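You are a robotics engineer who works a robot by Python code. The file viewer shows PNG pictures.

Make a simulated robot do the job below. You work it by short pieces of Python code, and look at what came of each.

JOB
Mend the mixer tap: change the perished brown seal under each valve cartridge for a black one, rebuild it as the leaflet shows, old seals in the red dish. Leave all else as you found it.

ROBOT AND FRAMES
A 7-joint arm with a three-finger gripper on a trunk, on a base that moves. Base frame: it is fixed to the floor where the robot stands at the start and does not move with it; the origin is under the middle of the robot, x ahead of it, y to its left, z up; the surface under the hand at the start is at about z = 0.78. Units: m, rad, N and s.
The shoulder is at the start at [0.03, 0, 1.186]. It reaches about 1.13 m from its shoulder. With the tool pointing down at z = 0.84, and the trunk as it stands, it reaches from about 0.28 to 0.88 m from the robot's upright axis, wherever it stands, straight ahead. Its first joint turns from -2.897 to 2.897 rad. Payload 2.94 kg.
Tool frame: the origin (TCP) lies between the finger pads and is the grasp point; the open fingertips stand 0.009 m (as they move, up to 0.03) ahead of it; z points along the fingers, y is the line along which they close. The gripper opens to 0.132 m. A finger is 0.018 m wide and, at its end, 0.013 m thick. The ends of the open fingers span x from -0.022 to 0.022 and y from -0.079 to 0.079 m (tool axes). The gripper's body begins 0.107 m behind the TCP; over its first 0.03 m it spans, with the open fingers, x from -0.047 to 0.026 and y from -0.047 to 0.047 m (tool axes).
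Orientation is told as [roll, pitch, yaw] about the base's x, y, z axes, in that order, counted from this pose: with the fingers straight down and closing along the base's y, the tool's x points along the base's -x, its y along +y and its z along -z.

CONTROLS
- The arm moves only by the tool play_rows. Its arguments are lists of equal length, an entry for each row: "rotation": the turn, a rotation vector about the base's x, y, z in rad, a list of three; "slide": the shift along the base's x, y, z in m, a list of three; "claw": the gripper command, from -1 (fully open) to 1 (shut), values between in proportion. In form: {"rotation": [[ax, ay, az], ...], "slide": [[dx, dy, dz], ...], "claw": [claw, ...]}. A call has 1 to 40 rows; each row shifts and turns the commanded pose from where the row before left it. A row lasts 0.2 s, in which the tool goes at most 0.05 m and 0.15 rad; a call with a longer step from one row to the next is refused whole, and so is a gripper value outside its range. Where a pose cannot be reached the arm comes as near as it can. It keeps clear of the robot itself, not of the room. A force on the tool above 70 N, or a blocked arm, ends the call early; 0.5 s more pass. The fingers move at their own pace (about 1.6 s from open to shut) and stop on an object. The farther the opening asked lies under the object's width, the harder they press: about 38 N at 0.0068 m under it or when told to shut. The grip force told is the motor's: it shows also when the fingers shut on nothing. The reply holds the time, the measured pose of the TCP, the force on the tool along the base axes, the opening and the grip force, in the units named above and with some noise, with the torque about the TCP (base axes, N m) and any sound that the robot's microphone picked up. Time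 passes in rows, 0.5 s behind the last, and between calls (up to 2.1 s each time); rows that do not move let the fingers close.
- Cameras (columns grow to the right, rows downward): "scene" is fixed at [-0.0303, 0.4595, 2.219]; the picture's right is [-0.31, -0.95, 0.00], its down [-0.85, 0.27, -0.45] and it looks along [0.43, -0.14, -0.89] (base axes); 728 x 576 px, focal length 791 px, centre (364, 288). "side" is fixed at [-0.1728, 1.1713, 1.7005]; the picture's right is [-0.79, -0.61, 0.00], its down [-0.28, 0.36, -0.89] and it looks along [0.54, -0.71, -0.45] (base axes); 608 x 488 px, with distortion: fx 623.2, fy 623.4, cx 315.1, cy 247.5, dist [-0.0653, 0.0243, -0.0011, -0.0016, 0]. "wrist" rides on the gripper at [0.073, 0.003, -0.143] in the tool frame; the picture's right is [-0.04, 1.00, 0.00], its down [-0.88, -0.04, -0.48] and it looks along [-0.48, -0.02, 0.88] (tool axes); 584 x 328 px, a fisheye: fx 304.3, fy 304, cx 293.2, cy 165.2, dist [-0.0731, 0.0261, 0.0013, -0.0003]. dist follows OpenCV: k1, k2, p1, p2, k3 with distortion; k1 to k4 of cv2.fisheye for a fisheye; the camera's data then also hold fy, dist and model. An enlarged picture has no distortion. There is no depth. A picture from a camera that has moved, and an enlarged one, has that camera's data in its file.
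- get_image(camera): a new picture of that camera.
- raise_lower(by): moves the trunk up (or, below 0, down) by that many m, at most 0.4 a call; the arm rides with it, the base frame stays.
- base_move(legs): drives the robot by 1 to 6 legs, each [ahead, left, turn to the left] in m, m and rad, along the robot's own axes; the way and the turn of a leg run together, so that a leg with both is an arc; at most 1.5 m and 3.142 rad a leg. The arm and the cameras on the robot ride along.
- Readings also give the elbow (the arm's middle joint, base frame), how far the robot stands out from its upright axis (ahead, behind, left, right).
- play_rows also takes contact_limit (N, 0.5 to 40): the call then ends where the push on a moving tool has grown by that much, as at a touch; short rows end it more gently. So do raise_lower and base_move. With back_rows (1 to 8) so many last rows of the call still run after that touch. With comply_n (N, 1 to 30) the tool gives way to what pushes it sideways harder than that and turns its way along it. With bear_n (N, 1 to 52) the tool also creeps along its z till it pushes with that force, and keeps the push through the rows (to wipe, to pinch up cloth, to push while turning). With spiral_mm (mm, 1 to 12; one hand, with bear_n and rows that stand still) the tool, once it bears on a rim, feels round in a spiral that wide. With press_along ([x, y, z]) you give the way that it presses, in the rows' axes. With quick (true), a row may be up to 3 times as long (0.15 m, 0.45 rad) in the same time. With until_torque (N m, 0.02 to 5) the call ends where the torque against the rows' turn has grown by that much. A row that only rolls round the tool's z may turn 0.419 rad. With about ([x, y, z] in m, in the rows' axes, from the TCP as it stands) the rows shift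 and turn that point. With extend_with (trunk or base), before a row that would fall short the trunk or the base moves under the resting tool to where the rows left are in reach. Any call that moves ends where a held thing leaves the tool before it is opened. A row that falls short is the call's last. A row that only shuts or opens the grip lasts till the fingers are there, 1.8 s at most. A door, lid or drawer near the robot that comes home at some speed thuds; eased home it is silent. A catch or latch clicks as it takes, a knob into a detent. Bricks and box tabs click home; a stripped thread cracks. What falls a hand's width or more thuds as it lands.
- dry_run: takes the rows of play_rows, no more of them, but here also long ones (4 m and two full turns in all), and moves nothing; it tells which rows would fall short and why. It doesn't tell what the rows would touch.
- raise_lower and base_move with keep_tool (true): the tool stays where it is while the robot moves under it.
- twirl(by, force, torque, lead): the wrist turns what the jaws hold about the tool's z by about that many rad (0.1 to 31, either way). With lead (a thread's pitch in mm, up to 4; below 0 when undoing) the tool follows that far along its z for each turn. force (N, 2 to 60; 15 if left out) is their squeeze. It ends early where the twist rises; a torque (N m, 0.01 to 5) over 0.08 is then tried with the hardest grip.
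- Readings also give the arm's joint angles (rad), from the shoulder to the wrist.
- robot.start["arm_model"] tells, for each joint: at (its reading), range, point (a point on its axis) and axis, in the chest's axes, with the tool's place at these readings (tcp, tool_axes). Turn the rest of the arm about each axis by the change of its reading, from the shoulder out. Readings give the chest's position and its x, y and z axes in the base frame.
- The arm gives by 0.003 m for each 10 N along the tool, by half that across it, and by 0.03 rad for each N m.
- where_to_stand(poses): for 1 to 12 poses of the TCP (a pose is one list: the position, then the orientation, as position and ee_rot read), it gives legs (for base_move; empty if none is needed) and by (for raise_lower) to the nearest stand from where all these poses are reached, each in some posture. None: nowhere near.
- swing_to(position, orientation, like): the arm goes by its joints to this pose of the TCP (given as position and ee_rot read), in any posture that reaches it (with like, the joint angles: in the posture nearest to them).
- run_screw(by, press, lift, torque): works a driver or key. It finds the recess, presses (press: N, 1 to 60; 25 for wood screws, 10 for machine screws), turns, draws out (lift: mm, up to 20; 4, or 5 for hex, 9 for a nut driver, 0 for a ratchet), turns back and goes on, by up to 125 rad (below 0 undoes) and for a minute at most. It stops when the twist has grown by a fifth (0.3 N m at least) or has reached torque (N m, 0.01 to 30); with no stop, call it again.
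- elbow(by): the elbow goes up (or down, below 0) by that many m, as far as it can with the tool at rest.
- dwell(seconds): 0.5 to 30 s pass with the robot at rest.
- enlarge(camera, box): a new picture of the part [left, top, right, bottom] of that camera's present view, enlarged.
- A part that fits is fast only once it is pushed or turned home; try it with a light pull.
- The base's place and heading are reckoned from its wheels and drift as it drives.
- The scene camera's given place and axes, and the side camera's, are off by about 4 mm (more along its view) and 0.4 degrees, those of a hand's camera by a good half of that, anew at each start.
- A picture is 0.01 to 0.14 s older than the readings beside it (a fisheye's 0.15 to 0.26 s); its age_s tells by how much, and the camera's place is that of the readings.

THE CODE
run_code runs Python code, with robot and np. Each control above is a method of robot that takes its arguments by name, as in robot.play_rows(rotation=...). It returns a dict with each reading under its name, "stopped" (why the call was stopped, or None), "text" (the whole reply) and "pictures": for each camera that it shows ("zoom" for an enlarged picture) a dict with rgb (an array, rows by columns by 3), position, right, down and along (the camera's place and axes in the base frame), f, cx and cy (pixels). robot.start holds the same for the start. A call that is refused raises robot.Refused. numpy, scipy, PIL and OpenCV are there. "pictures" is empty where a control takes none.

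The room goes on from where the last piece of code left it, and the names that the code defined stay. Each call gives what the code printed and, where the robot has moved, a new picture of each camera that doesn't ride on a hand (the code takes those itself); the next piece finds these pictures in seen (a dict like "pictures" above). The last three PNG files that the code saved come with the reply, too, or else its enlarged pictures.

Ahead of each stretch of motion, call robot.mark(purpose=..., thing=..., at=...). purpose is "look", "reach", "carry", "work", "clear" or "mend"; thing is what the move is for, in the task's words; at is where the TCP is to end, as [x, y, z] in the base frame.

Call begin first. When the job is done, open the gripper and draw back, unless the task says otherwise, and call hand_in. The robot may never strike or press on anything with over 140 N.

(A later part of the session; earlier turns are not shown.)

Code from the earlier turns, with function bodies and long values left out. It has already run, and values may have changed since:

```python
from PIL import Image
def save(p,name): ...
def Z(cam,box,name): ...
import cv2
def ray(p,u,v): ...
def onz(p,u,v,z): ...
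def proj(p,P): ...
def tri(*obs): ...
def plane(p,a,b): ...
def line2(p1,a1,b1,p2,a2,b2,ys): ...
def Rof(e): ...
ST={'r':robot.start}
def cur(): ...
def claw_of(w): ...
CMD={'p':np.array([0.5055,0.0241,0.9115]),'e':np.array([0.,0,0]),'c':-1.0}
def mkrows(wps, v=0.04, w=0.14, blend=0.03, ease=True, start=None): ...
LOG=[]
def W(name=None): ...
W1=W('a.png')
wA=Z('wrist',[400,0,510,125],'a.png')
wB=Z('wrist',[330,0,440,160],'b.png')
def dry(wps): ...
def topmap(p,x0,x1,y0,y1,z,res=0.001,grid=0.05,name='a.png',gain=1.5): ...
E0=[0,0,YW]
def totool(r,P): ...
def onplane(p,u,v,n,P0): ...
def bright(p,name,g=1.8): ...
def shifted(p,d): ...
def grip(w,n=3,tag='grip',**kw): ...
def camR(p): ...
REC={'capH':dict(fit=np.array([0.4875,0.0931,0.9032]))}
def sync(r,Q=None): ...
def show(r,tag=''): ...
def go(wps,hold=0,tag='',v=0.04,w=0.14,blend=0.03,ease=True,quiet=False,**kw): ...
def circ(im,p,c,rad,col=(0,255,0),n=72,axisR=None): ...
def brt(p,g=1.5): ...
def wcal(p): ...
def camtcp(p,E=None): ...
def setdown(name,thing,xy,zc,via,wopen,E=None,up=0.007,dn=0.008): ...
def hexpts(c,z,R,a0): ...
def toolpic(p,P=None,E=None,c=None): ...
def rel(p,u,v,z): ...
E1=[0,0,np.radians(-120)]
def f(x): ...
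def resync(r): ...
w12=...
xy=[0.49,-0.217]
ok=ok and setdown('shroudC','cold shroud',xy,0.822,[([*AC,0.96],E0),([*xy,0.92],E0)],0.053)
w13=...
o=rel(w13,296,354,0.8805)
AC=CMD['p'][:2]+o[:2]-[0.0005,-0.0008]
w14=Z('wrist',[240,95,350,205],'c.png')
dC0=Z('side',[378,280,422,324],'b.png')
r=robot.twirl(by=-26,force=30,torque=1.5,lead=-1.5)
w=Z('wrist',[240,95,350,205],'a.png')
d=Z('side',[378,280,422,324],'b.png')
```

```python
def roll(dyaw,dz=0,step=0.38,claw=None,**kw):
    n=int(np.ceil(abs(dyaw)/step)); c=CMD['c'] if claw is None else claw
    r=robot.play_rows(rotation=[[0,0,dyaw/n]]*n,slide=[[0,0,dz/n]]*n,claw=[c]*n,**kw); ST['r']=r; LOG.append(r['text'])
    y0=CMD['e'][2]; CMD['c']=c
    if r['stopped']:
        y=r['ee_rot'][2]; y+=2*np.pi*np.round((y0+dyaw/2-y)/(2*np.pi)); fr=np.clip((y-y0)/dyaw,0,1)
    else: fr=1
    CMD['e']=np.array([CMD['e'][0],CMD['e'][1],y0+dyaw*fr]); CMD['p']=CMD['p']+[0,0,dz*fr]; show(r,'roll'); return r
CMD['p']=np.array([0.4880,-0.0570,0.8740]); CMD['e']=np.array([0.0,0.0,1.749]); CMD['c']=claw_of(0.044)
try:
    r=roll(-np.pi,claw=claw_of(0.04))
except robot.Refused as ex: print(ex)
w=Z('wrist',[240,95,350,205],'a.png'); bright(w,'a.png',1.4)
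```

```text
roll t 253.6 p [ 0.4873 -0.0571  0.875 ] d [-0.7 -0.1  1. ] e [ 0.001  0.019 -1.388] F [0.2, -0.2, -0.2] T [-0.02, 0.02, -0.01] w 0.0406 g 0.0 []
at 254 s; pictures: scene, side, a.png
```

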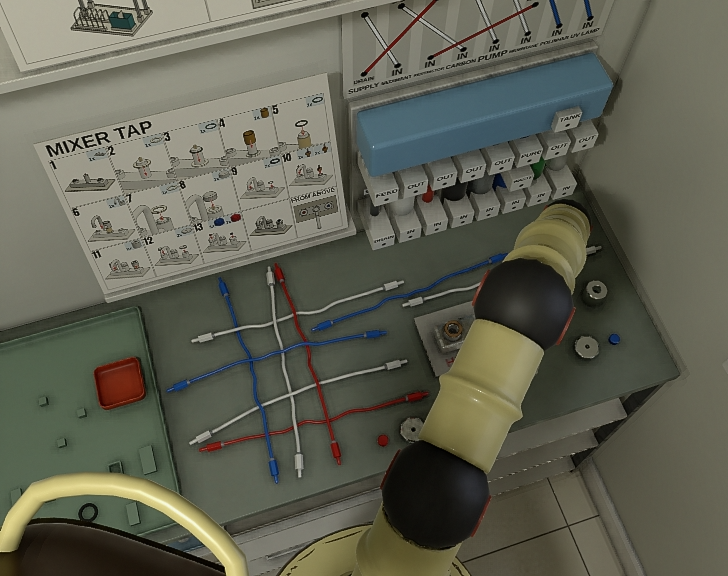

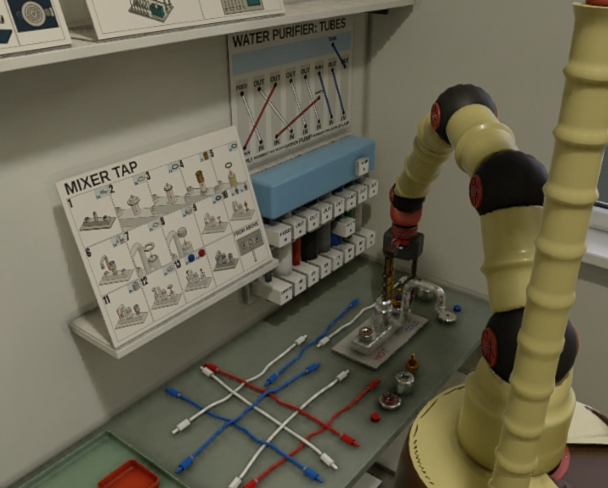

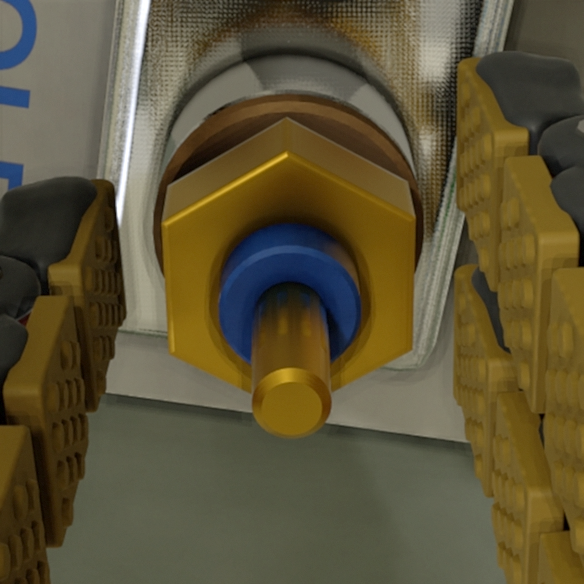

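```python
y=CMD['e'][2]; CMD['e']=np.array([0.002,0.015,y])
r=go([(CMD['p'],[0,0,y],claw_of(0.036))],ease=False)
r=grip(0.021,n=1)
r=roll(np.pi,dz=0.00075,step=0.3)
REC['cartC']['off']=np.array(r['position'])
robot.mark(purpose='carry',thing='cold cartridge',at=[0.49,-0.155,0.831])
r=go([(CMD['p']+[0,0,0.034],None)],v=0.008,contact_limit=8)
w=Z('wrist',[240,95,350,205],'a.png'); bright(w,'a.png',1.4); REC['cartC']['pic']=w; d=Z('side',[378,270,422,324],'b.png'); bright(d,'b.png',1.5)
```

```text
t 254.5 p [ 0.4874 -0.0571  0.8749] d [-0.6 -0.1  0.9] e [-0.003  0.    -1.387] F [-0.3, -0.8, -0.6] T [0.01, -0.01, 0.0] w 0.0363 g 0.1 [] 
grip t 255.9 p [ 0.4871 -0.0569  0.8748] d [-0.9  0.1  0.8] e [-0.003  0.    -1.387] F [0.3, 0.0, -0.6] T [0.0, 0.18, 0.0] w 0.0289 g 35.7 ['mean force: [0.44, 0.2, -0.13]'] 
roll t 258.6 p [ 0.4882 -0.0581  0.8749] d [ 0.2 -1.1  0.1] e [0.003 0.005 1.758] F [0.0, -4.7, 0.8] T [-0.23, 0.01, 0.03] w 0.0289 g 36.9 [] 
 t 260.5 p [ 0.4867 -0.0576  0.9087] d [-1.3 -0.6 -0.1] e [ 0.    -0.003  1.752] F [-0.1, -0.1, -1.8] T [-0.02, -0.01, -0.07] w 0.0289 g 36.8 []
at 261 s; pictures: scene, side, a.png, b.png
```

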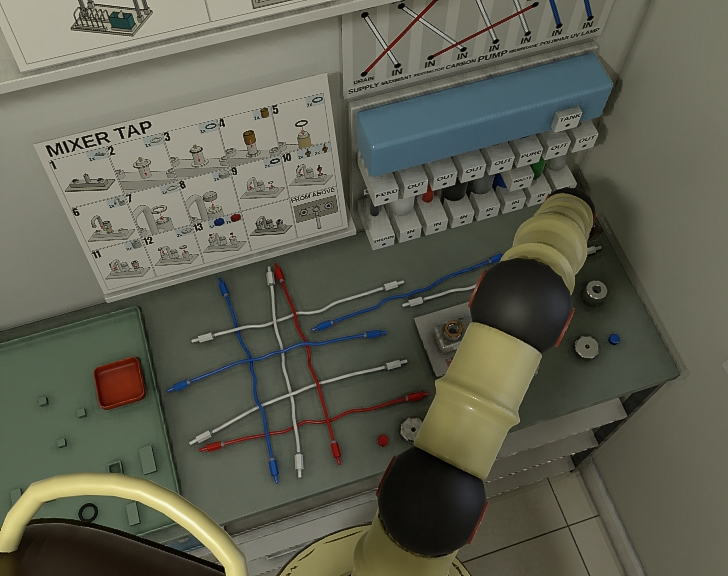

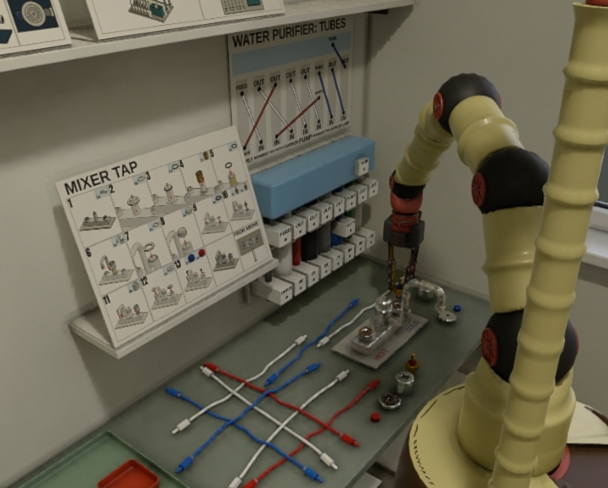

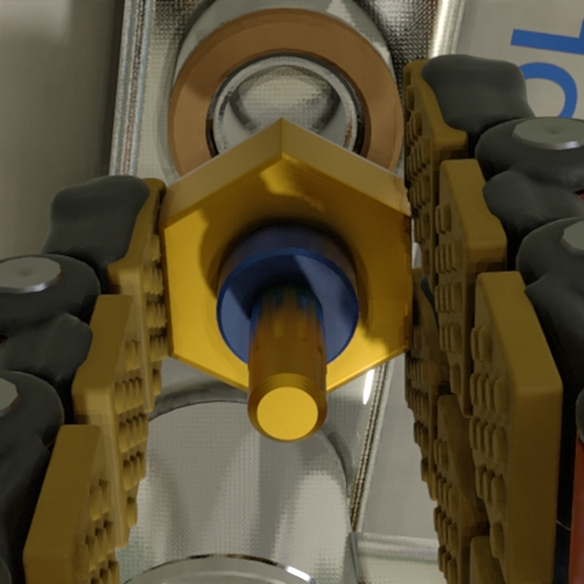

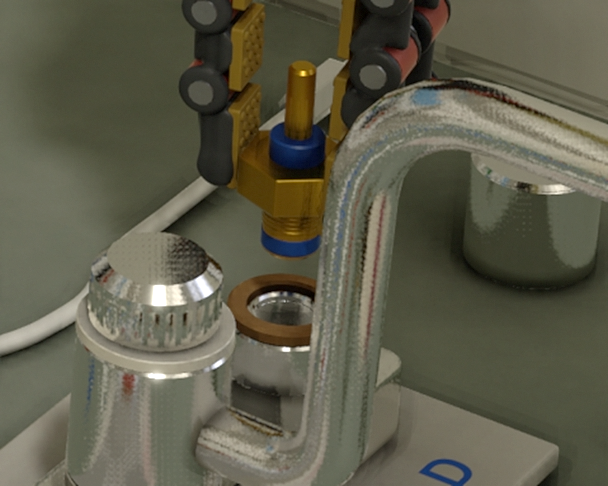

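```python
E2=[0,0,np.pi/2]
xy=[0.49,-0.153]; p0=CMD['p'].copy()
ok=setdown('cartC','cold cartridge',xy,0.8300,[([p0[0],p0[1],0.925],None),([*xy,0.915],E2)],0.042,E=E2)
w=Z('wrist',[240,95,350,205],'c.png'); bright(w,'c.png',1.4); REC['cartC']['picspot']=w
AC=np.array([0.4885,-0.0572])
if ok:
    robot.mark(purpose='reach',thing='brown seal, cold side',at=[*AC,0.8655])
    r=go([([*xy,0.905],E2),([*AC,0.91],E2,claw_of(0.046)),([*AC,0.877],E2)],blend=0.02,hold=1)
    w15=Z('wrist',[240,80,350,190],'a.png'); bright(w15,'a.png',1.4); d=Z('side',[378,280,422,324],'b.png'); bright(d,'b.png',1.5)
```

```text
carry t 262.3 p [ 0.4911 -0.1525  0.8355] d [ 1.1  0.5 -1.5] e [ 0.    -0.006  1.576] F [-0.4, 0.8, -1.0] T [-0.05, -0.03, -0.03] w 0.0289 g 36.5 [] 
touch t 264.0 p [ 0.4919 -0.153   0.828 ] d [1.9 0.  0. ] e [ 0.002 -0.006  1.576] F [-0.2, 0.3, 0.6] T [0.0, 0.02, 0.02] w 0.0289 g 36.7 [] STOP stopped in row 6: the force on the tool changed by as much as was asked; the commanded pose now lies on the row's line, as far along as the tool got
open t 264.7 p [ 0.4899 -0.1514  0.8297] d [-0.1  1.6  1.7] e [ 0.002 -0.006  1.576] F [0.6, 0.2, -0.5] T [0.02, 0.01, 0.01] w 0.0419 g 0.1 ['mean force: [0.12, -0.06, -0.34]'] 
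 t 266.7 p [ 0.4865 -0.0587  0.8755] d [-2.  -1.5 -1.5] e [-0.001 -0.002  1.574] F [-0.2, -0.1, 0.6] T [0.01, -0.01, 0.0] w 0.0464 g 0.2 []
at 267 s; pictures: scene, side, c.png, a.png, b.png
```

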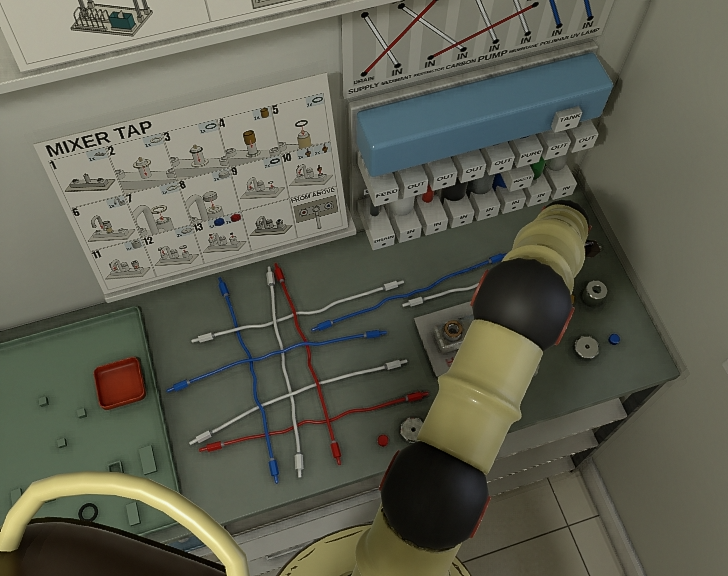

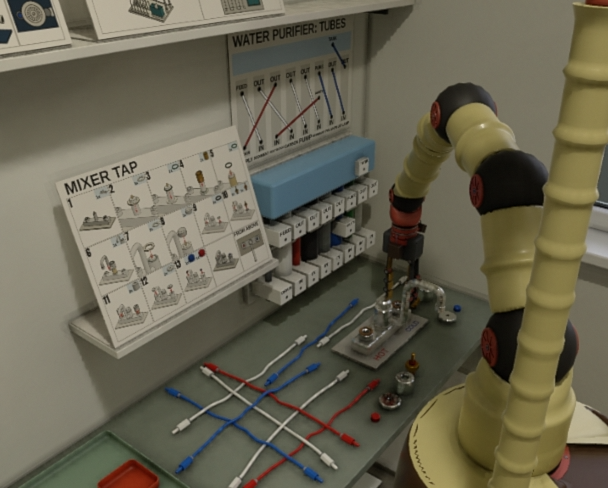

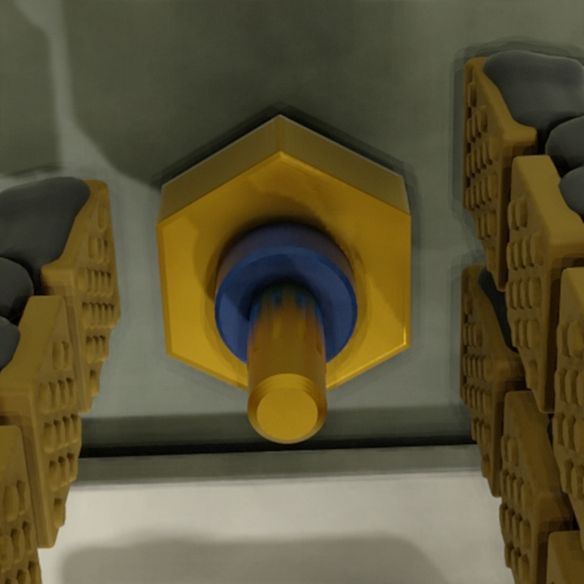

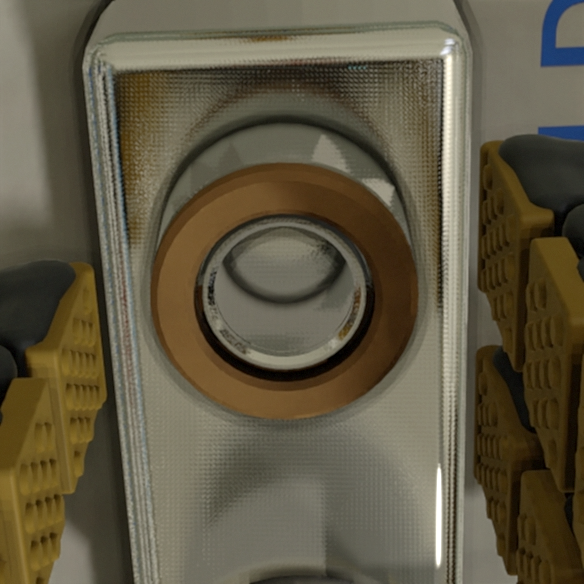

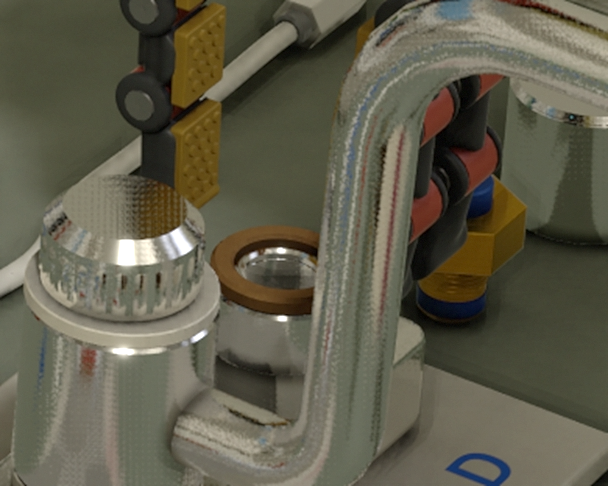

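```python
def circfit(p,pts,z):
    P=np.array([onz(p,u,v,z)[:2] for u,v in pts]); A=np.c_[2*P,np.ones(len(P))]; s=np.linalg.lstsq(A,(P**2).sum(1),rcond=None)[0]
    return s[:2],np.sqrt(s[2]+s[:2]@s[:2])
zm=0.8762
tp=toolpic(w15,[0,0,zm],CMD['e'])
print('seal hole',circfit(tp,[(194,297),(376,297),(285,213),(285,381)],0.839))
print('seal outer',circfit(tp,[(152,297),(417,292),(285,418)],0.8385))
print('lip',circfit(tp,[(203,295),(367,295),(285,220),(285,369)],0.838))
c,_=circfit(tp,[(194,297),(376,297),(285,213),(285,381)],0.839)
AC2=CMD['p'][:2]+c
r=go([([*AC2,0.8663],E2,claw_of(0.042))],v=0.008,hold=1)
w=Z('wrist',[240,80,350,190],'c.png'); bright(w,'c.png',1.4)
r=grip(0.0305,n=2)
w16=Z('wrist',[240,80,350,190],'a.png'); bright(w16,'a.png',1.4); d=Z('side',[378,280,422,324],'b.png'); bright(d,'b.png',1.5)
```

```text
seal hole (array([ 0.0004, -0.    ]), np.float64(0.011473066558873096))
seal outer (array([0.0004, 0.0003]), np.float64(0.016801561792556194))
lip (array([ 0.0004, -0.    ]), np.float64(0.010300561604428708))
 t 268.0 p [ 0.4892 -0.0568  0.8665] d [0.3 0.4 0.2] e [ 0.    -0.004  1.574] F [0.1, 0.5, -1.2] T [0.0, 0.01, -0.01] w 0.042 g 0.0 [] 
grip t 269.0 p [ 0.4867 -0.0577  0.8659] d [-2.2 -0.5 -0.4] e [ 0.004 -0.006  1.573] F [0.2, -0.2, 0.8] T [0.04, 0.02, -0.01] w 0.0326 g 11.0 ['mean force: [0.06, -0.18, 0.15]']
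at 269 s; pictures: scene, side, c.png, a.png, b.png
```

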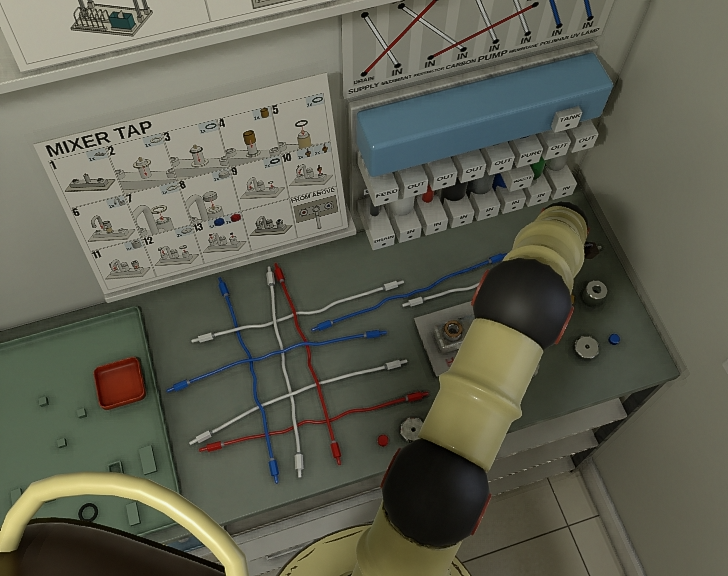

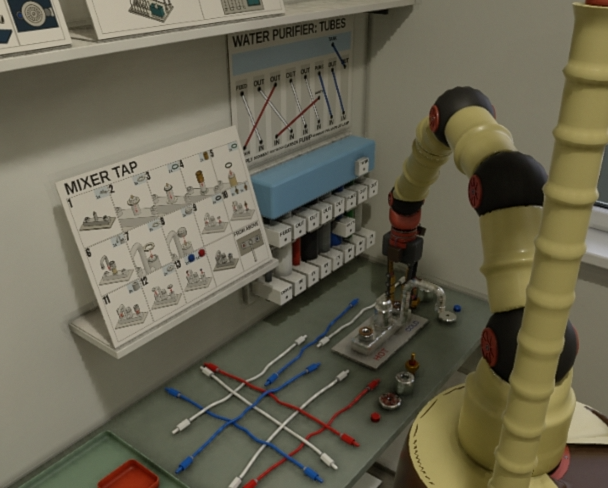

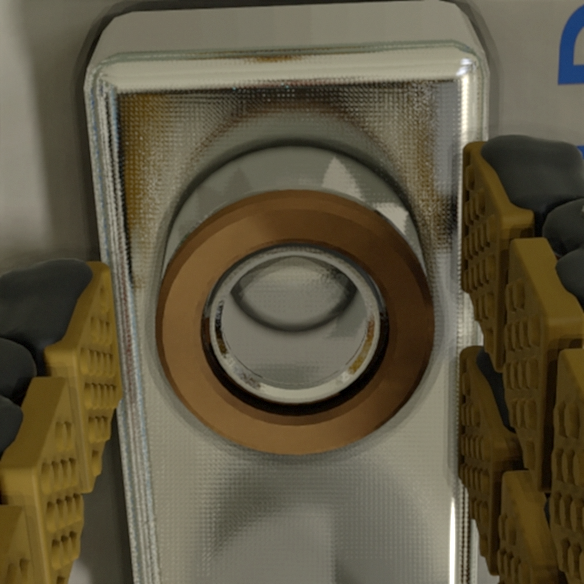

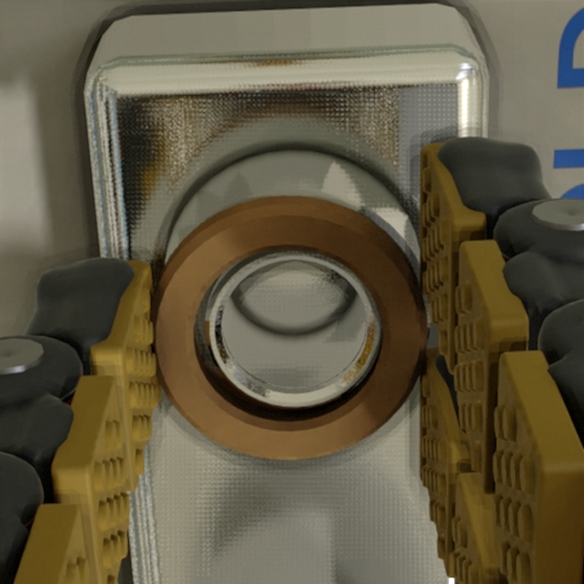

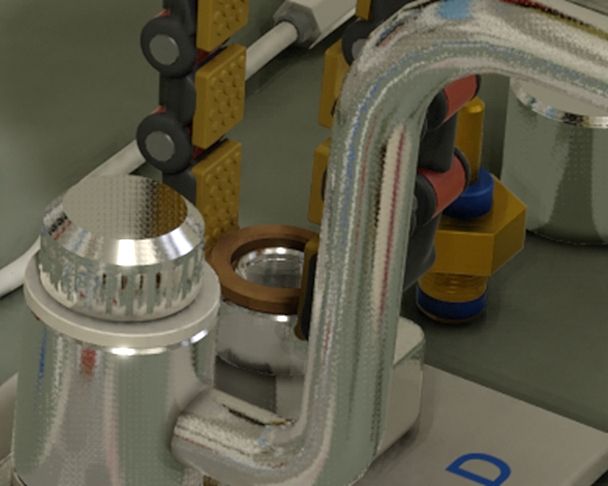

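```python
REC['sealC']=dict(fit=CMD['p'].copy(),pic=w16)
EZ=[0,0,0.]
robot.mark(purpose='carry',thing='brown seal, cold side',at=[0.59,0.745,0.82])
p0=CMD['p'].copy()
r=go([(p0+[0,0,0.012],None)],v=0.004,ease=False,contact_limit=8)
if r['finger_force']>5 and not r['stopped']:
    r=go([([p0[0],p0[1],0.945],E2),([0.50,0.02,0.96],E2),([0.50,0.14,0.96],E2),([0.49,0.66,0.92],EZ),([0.52,0.745,0.90],EZ),([0.565,0.748,0.885],EZ)],blend=0.04,v=0.045)
W3=W('a.png'); w17=Z('wrist',[200,60,390,250],'b.png')
```

```text
t 270.2 p [ 0.4886 -0.0563  0.8786] d [-0.3  0.9  0.3] e [ 0.004 -0.006  1.573] F [0.4, -1.3, 0.2] T [0.03, 0.02, -0.02] w 0.0326 g 11.1 [] 
 t 275.6 p [0.5654 0.7489 0.8853] d [0.4 0.9 0.3] e [-0.004  0.     0.005] F [0.3, -0.2, 0.2] T [0.02, 0.01, 0.01] w 0.0326 g 11.2 []
at 276 s; pictures: scene, side, a.png, b.png
```

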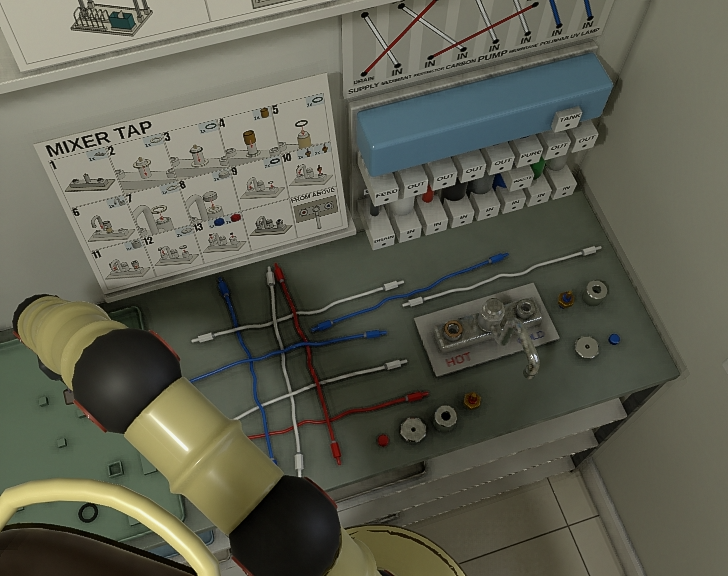

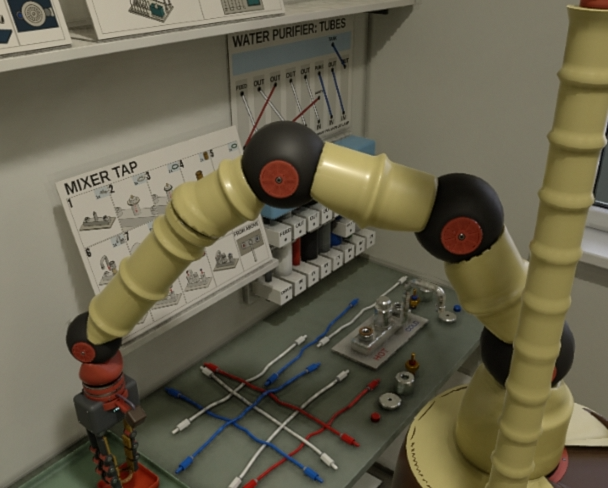

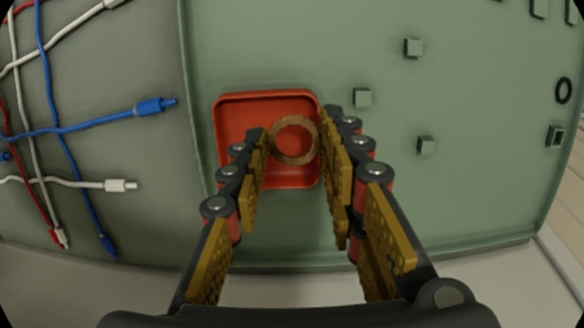

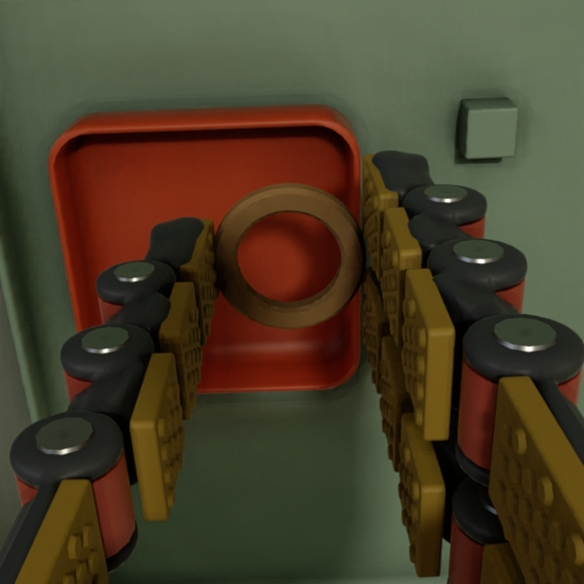

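```python
for a,b in [((59,137),(124,423)),((352,123),(258,404)),((352,383),(244,537))]: print(tri((w17,*a),(wB,*b)))
print('cube',tri((w17,490,127),(wB,301,398)))
tp=toolpic(w17)
for z in (0.80,0.805): print(z,[onz(tp,*uv,z)[:2] for uv in [(50,165),(361,160),(200,119),(260,391)]])
w18=Z('wrist',[520,60,584,160],'a.png'); d=Z('side',[40,300,200,488],'b.png')
print('ring2',tri((W3,563,91),(W1,475,79)),onz(toolpic(W3),563,91,0.787))
print('ring1',onz(wA,74,130,0.787))
```

```text
(array([0.5546, 0.6868, 0.7968]), array([0.0006, 0.0006]))
(array([0.5531, 0.7667, 0.8055]), array([0.001, 0.001]))
(array([0.6327, 0.7666, 0.8065]), array([0.0005, 0.0005]))
cube (array([0.5577, 0.805 , 0.7973]), array([0.0009, 0.0009]))
0.8 [array([0.5596, 0.682 ]), array([0.5619, 0.7681]), array([0.5486, 0.7247]), array([0.6361, 0.7359])]
0.805 [array([0.5581, 0.6835]), array([0.5603, 0.7677]), array([0.5473, 0.7253]), array([0.6329, 0.7362])]
ring2 (array([0.5336, 1.0536, 0.795 ]), array([0.001, 0.001])) [0.5349 1.0634 0.787 ]
ring1 [0.3765 0.826  0.787 ]
at 276 s; pictures: a.png, b.png
```

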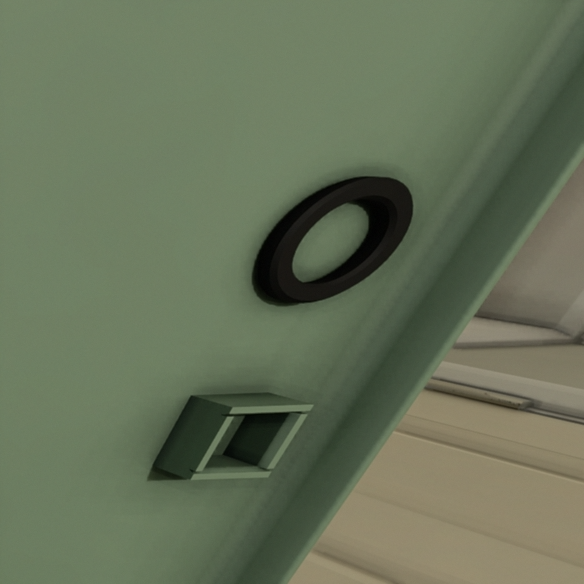

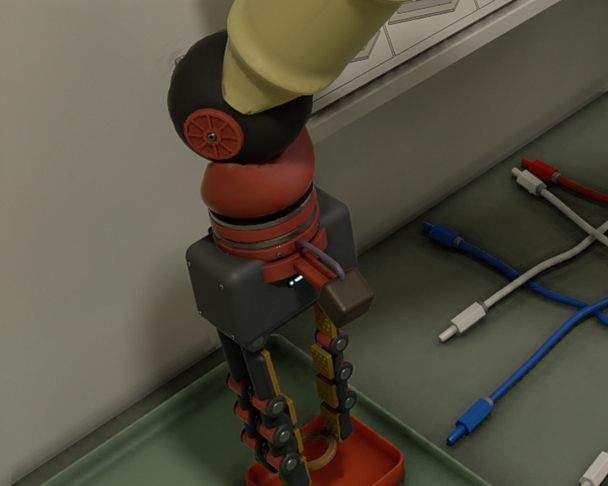

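```python
EL=[0,-0.12,0]
robot.mark(purpose='carry',thing='brown seal, cold side',at=[0.602,0.7255,0.82])
r=go([([0.575,0.735,0.86],[0,-0.1,0]),([0.602,0.7255,0.85],EL),([0.602,0.7255,0.828],EL)],v=0.02,blend=0.012,contact_limit=5)
w=Z('wrist',[200,60,390,250],'c.png')
if not r['stopped']:
    r=go([([0.602,0.7255,0.812],EL)],v=0.0025,ease=False,contact_limit=2.5)
```

```text
t 279.6 p [0.6016 0.7249 0.8282] d [-0.4 -0.6  0.2] e [-0.005 -0.119  0.001] F [0.9, 0.8, 0.2] T [-0.01, 0.02, 0.0] w 0.0326 g 11.2 [] 
 t 281.3 p [0.6014 0.7261 0.8196] d [-0.6  0.6  0. ] e [-0.002 -0.12   0.003] F [0.4, -0.5, 0.6] T [-0.01, 0.04, -0.01] w 0.0326 g 11.1 [] STOP stopped in row 6: the force on the tool changed by as much as was asked; the commanded pose now lies on the row's line, as far along as the tool got
at 281 s; pictures: scene, side, c.png
```

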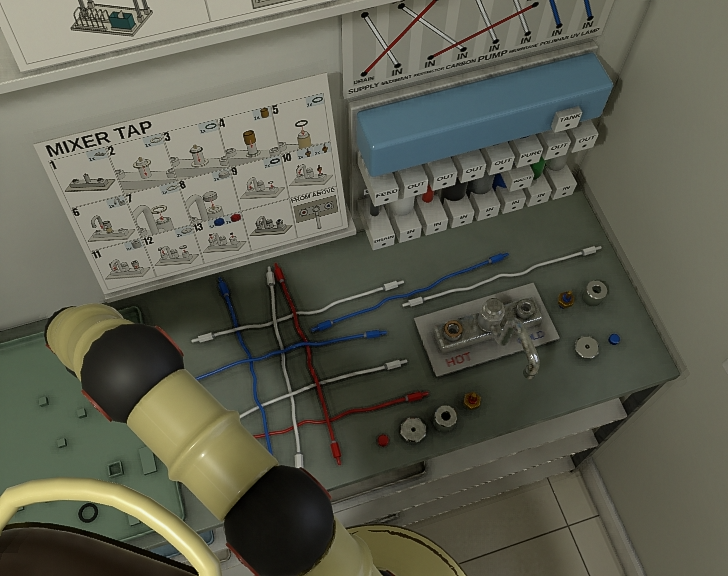

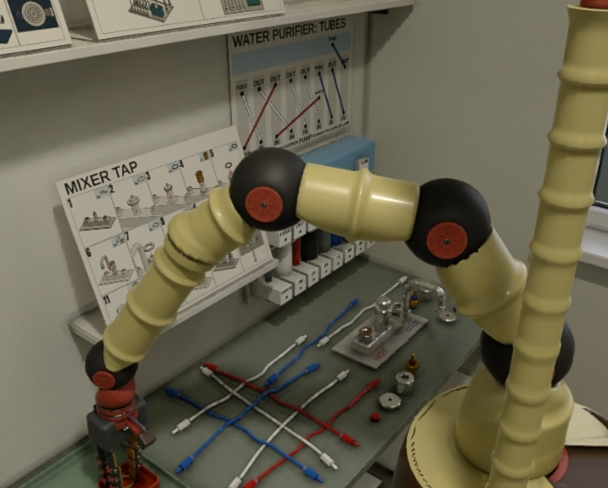

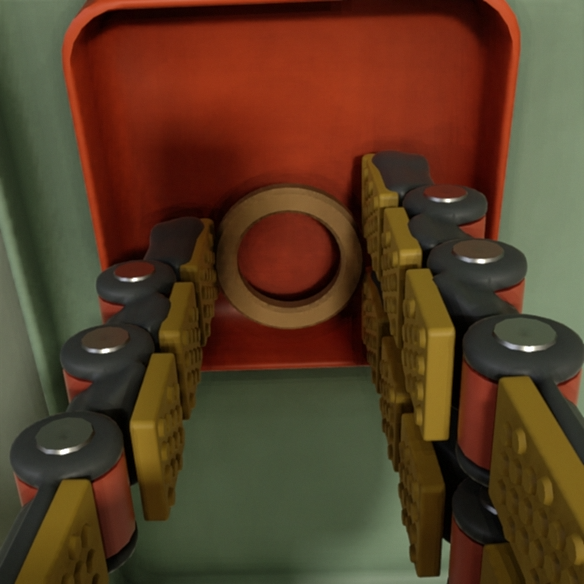

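```python
robot.mark(purpose='clear',thing='brown seal, cold side',at=[0.59,0.7255,0.86])
r=grip(0.0385,n=1)
w=Z('wrist',[200,60,390,250],'c.png')
robot.mark(purpose='reach',thing='black seal',at=[0.377,0.826,0.815])
r=go([([0.599,0.7255,0.865],EL),([0.377,0.826,0.88],EZ,claw_of(0.046)),([0.377,0.826,0.835],EZ)],blend=0.02,hold=1)
w19=Z('wrist',[240,70,350,180],'a.png'); bright(w19,'a.png',1.6)
Z('scene',[85,345,160,420],'b.png');
```

```text
grip t 282.0 p [0.6024 0.7263 0.8207] d [0.4 0.8 1.1] e [-0.002 -0.12   0.003] F [0.2, 0.1, 0.2] T [-0.01, 0.01, -0.02] w 0.0379 g 0.1 ['mean force: [-0.28, -0.06, 0.67]'] 
 t 284.7 p [0.3777 0.826  0.8363] d [0.7 0.  1.3] e [0.    0.004 0.004] F [0.3, 0.4, 1.4] T [0.0, -0.02, -0.01] w 0.0449 g 0.1 []
at 285 s; pictures: scene, side, c.png, a.png, b.png
```

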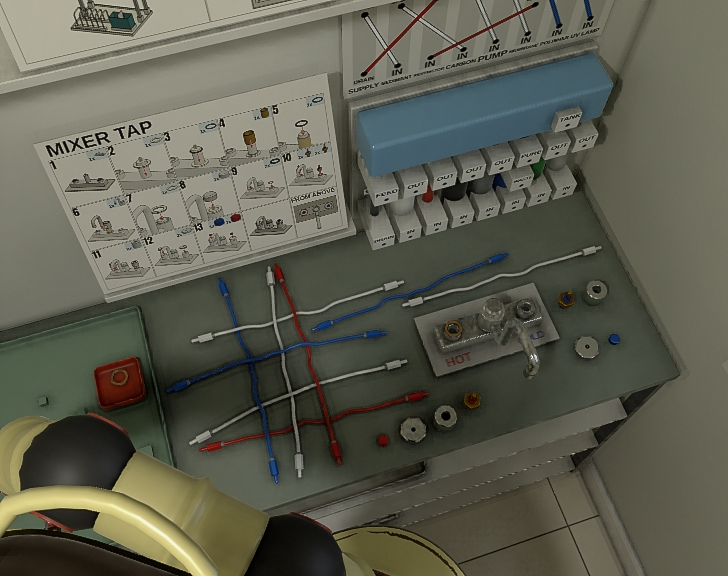

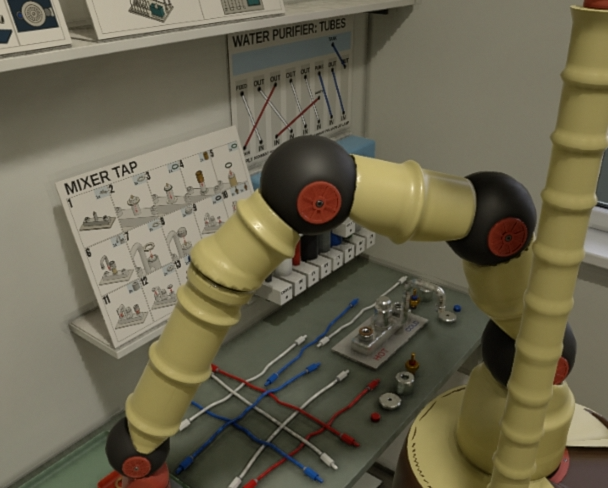

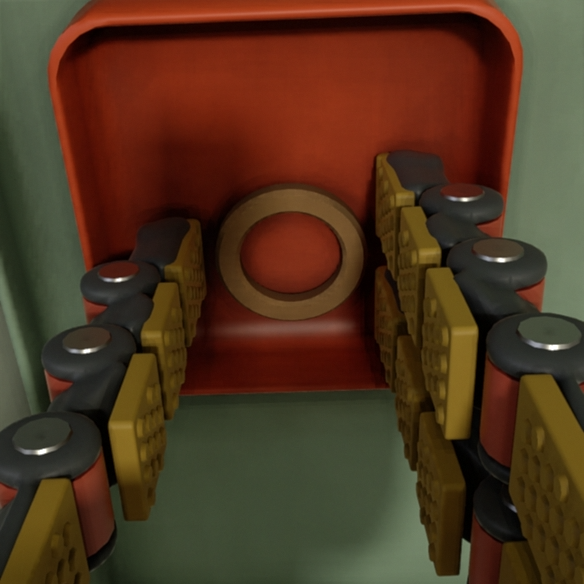

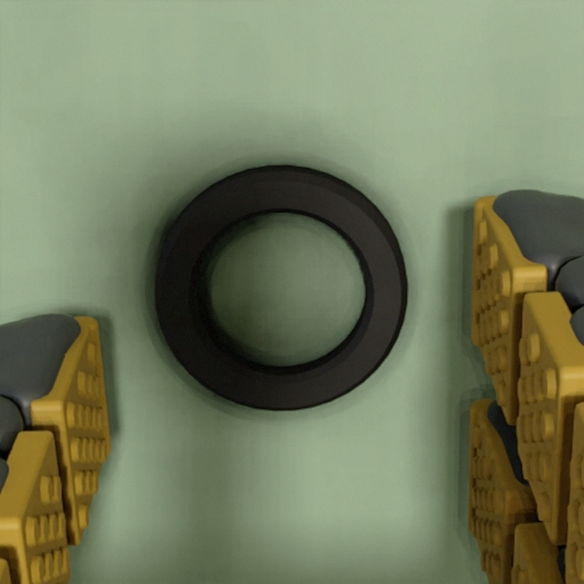

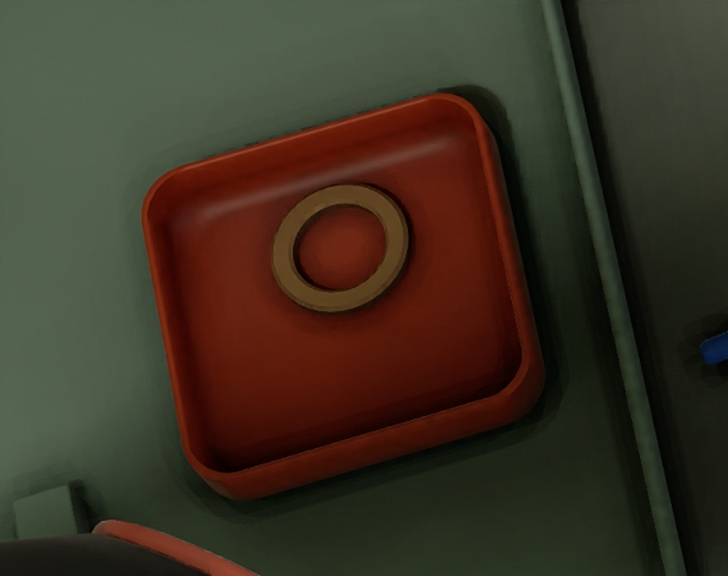

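```python
tp=toolpic(w19,[0,0,0.8355],CMD['e'])
for z in (0.785,0.787,0.789): print(z,circfit(tp,[(155,290),(408,287),(282,410)],z))
c,_=circfit(tp,[(155,290),(408,287),(282,410)],0.7865)
B=CMD['p'][:2]+c
r=go([([*B,0.822],EZ,claw_of(0.041))],v=0.01)
r=go([([*B,0.808],EZ)],v=0.002,ease=False,contact_limit=2.5)
w=Z('wrist',[240,80,350,190],'c.png'); bright(w,'c.png',1.6)
```

```text
0.785 (array([-0.003 , -0.0007]), np.float64(0.016980072357260075))
0.787 (array([-0.0037, -0.0006]), np.float64(0.016805324991846563))
0.789 (array([-0.0044, -0.0006]), np.float64(0.016630577626433055))
 t 285.8 p [0.373  0.8256 0.8233] d [-0.5  0.2  1.3] e [-0.005 -0.003  0.002] F [-1.0, -1.3, 0.9] T [0.02, 0.02, 0.01] w 0.0408 g 0.1 [] 
 t 287.7 p [0.3746 0.8263 0.8138] d [1.1 0.9 0. ] e [-0.005 -0.001  0.004] F [0.8, -0.7, -1.0] T [-0.05, -0.03, 0.0] w 0.0408 g 0.0 [] STOP stopped in row 7: the force on the tool changed by as much as was asked; the commanded pose now lies on the row's line, as far along as the tool got
at 288 s; pictures: scene, side, c.png
```

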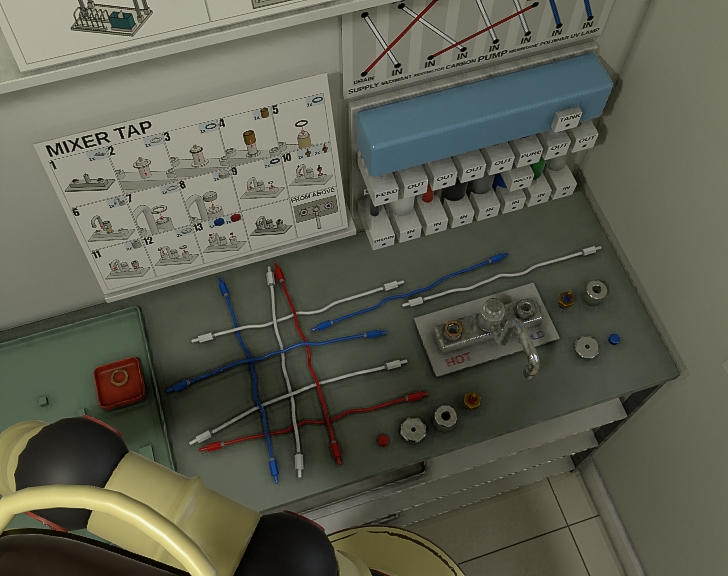

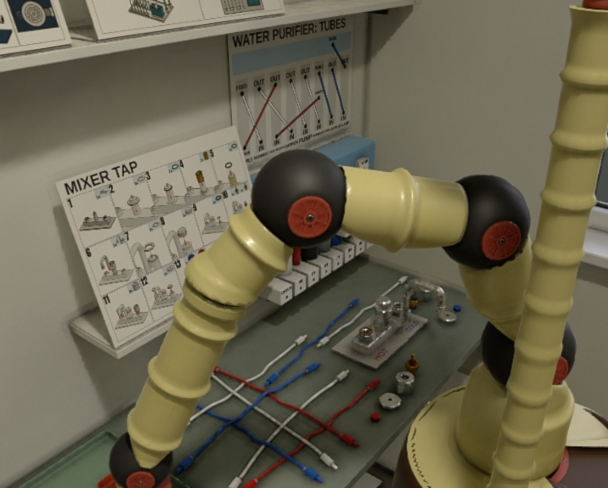

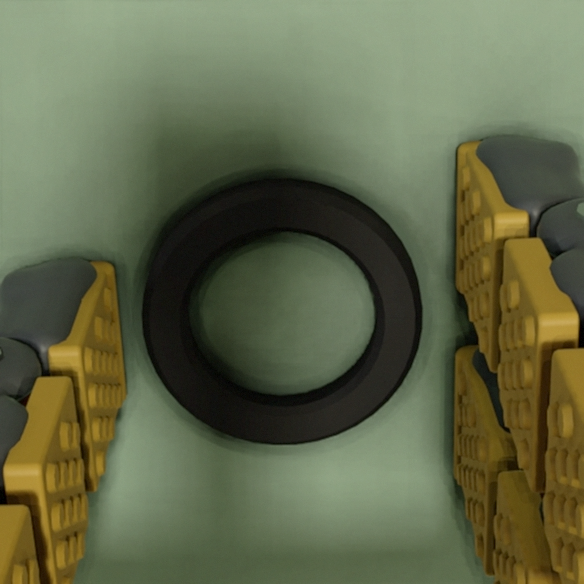

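```python
tp=toolpic(w,[0,0,0.8138],CMD['e'])
c,R_=circfit(tp,[(143,315),(423,312),(283,444)],0.7868); print(c,R_)
print('brown ref',circfit(toolpic(w16,[0,0,0.8662],EZ),[(155,330),(427,327),(291,461)],0.8385))
B=CMD['p'][:2]+c*0.8
r=go([([*B,CMD['p'][2]+0.0005],EZ,claw_of(0.037))],v=0.004,ease=False)
r=grip(0.0298,n=2)
w20=Z('wrist',[240,80,350,190],'c.png'); bright(w20,'c.png',1.6)
AC=np.array([0.4880,-0.0572])
if r['finger_force']>6:
    robot.mark(purpose='carry',thing='black seal',at=[*AC,0.866])
    r=go([([*B,0.89],EZ),([0.50,0.16,0.965],EZ),([0.495,-0.045,0.96],EZ),([*AC,0.93],EZ),([*AC,0.876],EZ)],blend=0.04,v=0.045,hold=2)
    w21=Z('wrist',[240,80,350,190],'a.png'); bright(w21,'a.png',1.4)
```

```text
[-0.0015 -0.0005] 0.01681711677839552
brown ref (array([0.0016, 0.0003]), np.float64(0.01654964679450098))
 t 288.4 p [0.3731 0.8237 0.8145] d [ 0.8 -1.2  0.2] e [ 0.002 -0.003  0.004] F [-0.4, -0.5, -0.3] T [-0.01, -0.06, -0.01] w 0.0368 g 0.1 [] 
grip t 289.5 p [0.3731 0.8242 0.815 ] d [ 0.8 -0.7  0.7] e [ 0.    -0.002  0.002] F [0.2, -0.3, 0.4] T [0.03, 0.03, 0.0] w 0.033 g 14.1 ['mean force: [-0.26, 0.02, -0.26]'] 
 t 295.7 p [ 0.4892 -0.0547  0.8764] d [1.2 2.5 0.4] e [ 0.002 -0.002  0.004] F [-0.1, 0.1, 0.8] T [-0.01, 0.04, 0.02] w 0.033 g 14.0 ['mean force: [0.17, -0.15, -0.09]']
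at 296 s; pictures: scene, side, c.png, a.png
```

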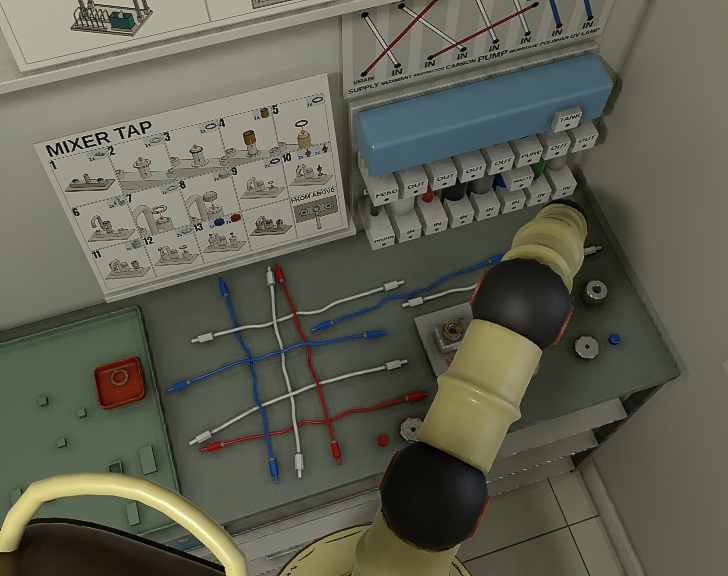

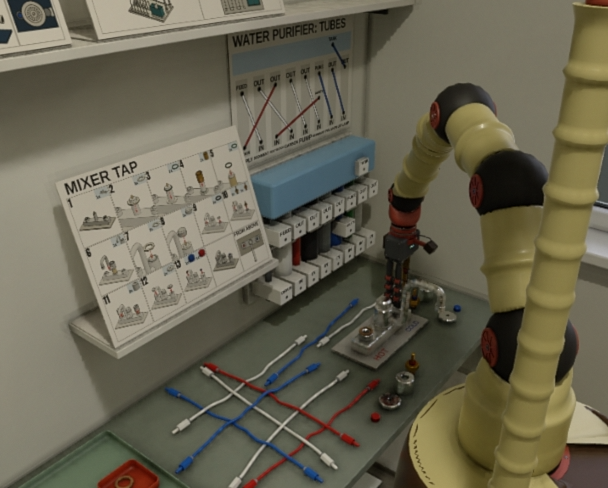

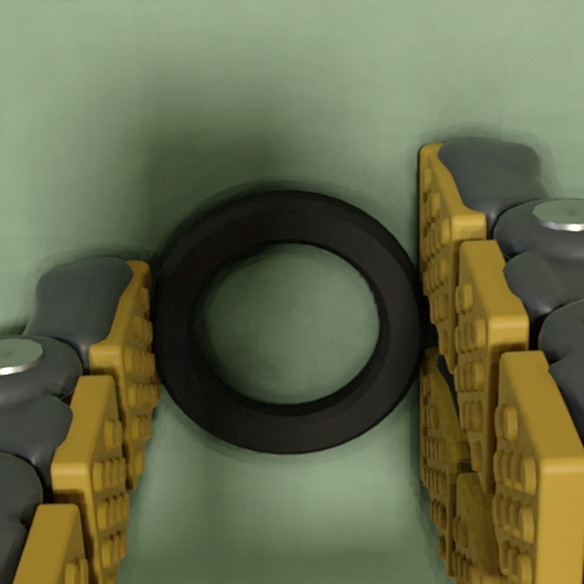

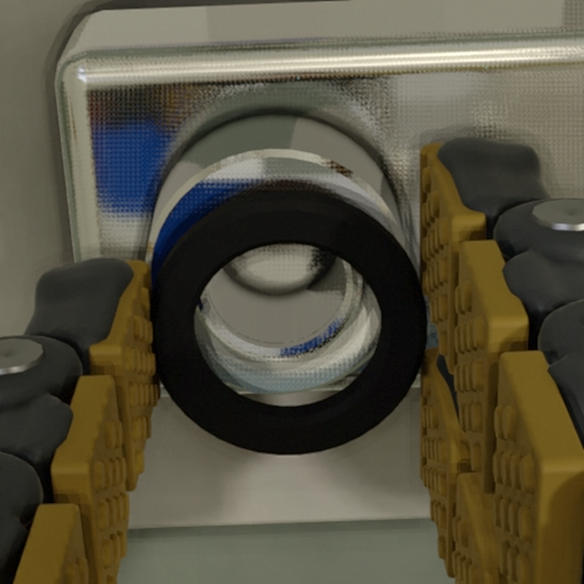

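```python
def overlay(p,items,name='a.png',g=1.4,scale=2,crop=None):
    im=brt(p,g)
    im=cv2.resize(im,None,fx=scale,fy=scale,interpolation=cv2.INTER_CUBIC)
    for c,rad,col in items:
        for t in np.linspace(0,2*np.pi,60,endpoint=False):
            q=(proj(p,np.array(c)+rad*np.array([np.cos(t),np.sin(t),0]))+0.5)*scale-0.5
            cv2.circle(im,(int(round(q[0])),int(round(q[1]))),1,col,-1)
    if crop: im=im[crop[1]*scale:crop[3]*scale,crop[0]*scale:crop[2]*scale]
    Image.fromarray(im).save(name)
G=(0,255,0);Y=(255,255,0);C=(0,255,255)
tp=toolpic(w15,[0,0,0.8762],E2)
overlay(tp,[([0.0004,0,0.838],0.0103,G),([0.0004,0,0.8195],0.017,Y),([0.0004,0,0.8348],0.017,C)],'b.png',crop=(100,80,470,470))
tp=toolpic(w21,[0,0,0.8762],EZ)
cs,R_=circfit(tp,[(153,322),(426,320),(289,454)],0.8762-0.0275); print('seal',cs,R_)
cb=np.array([0.0,-0.001])
overlay(tp,[([*cb,0.838],0.0103,G),([*cb,0.8195],0.017,Y),([*cb,0.8348],0.017,C)],'a.png',crop=(100,80,470,470))
```

```text
seal [0.0005 0.0002] 0.01654531587314967
at 296 s; pictures: b.png, a.png
```

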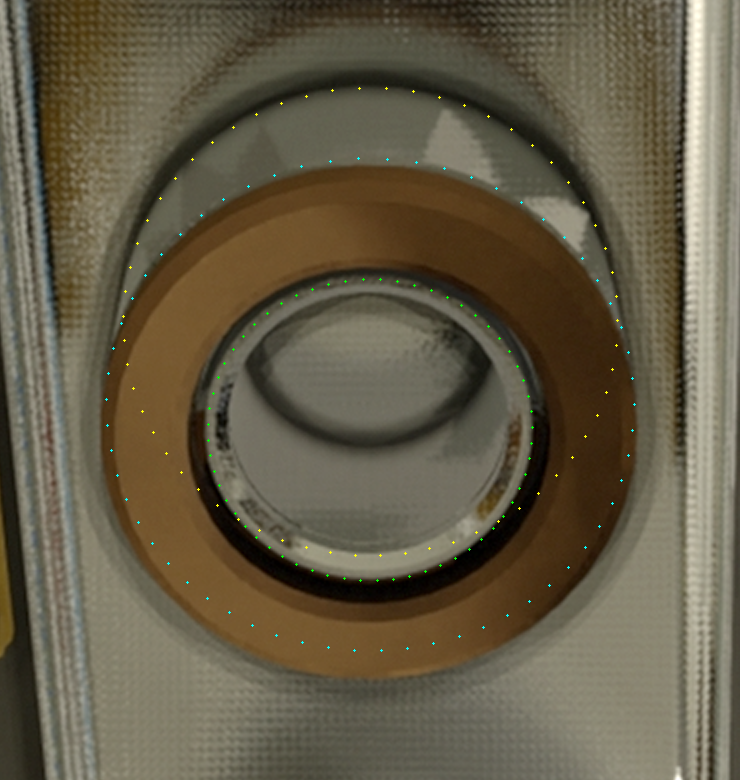

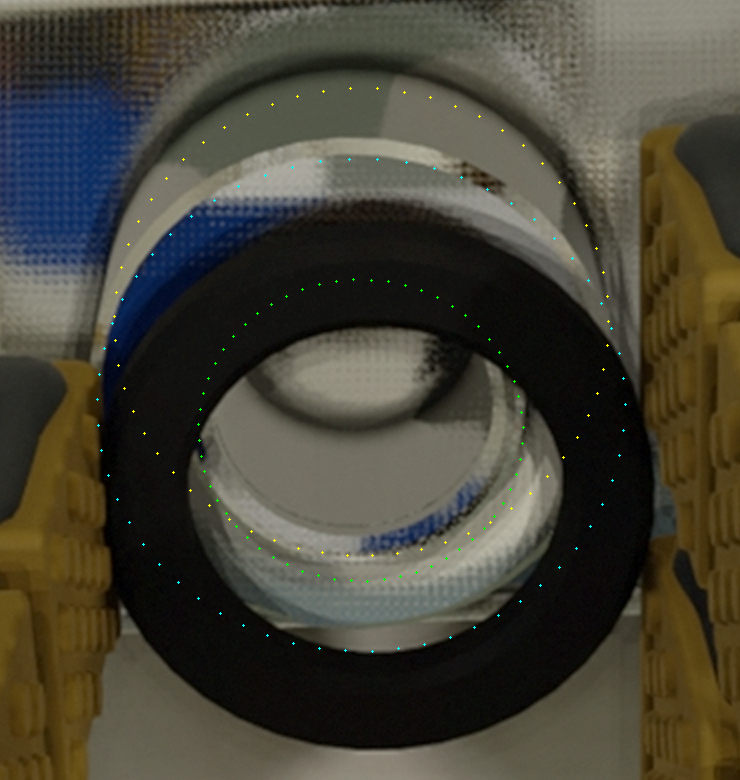

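```python
B=CMD['p'][:2]+[-0.0019,-0.0014]
r=go([([*B,0.8700],EZ)],v=0.004,ease=False,hold=1,contact_limit=3)
w22=Z('wrist',[240,80,350,190],'c.png')
tp=toolpic(w22,[0,0,0.8702],EZ); cb=cs
overlay(tp,[([*cb,0.838],0.0103,G),([*cb,0.8195],0.017,Y),([*cb,0.8348],0.017,C)],'a.png',crop=(100,80,470,470))
```

```text
t 296.5 p [ 0.4874 -0.0581  0.8704] d [1.3 0.5 0.4] e [ 0.002 -0.002  0.004] F [-0.1, 0.0, 0.3] T [0.02, 0.0, -0.01] w 0.033 g 14.4 []
at 297 s; pictures: scene, side, c.png, a.png
```

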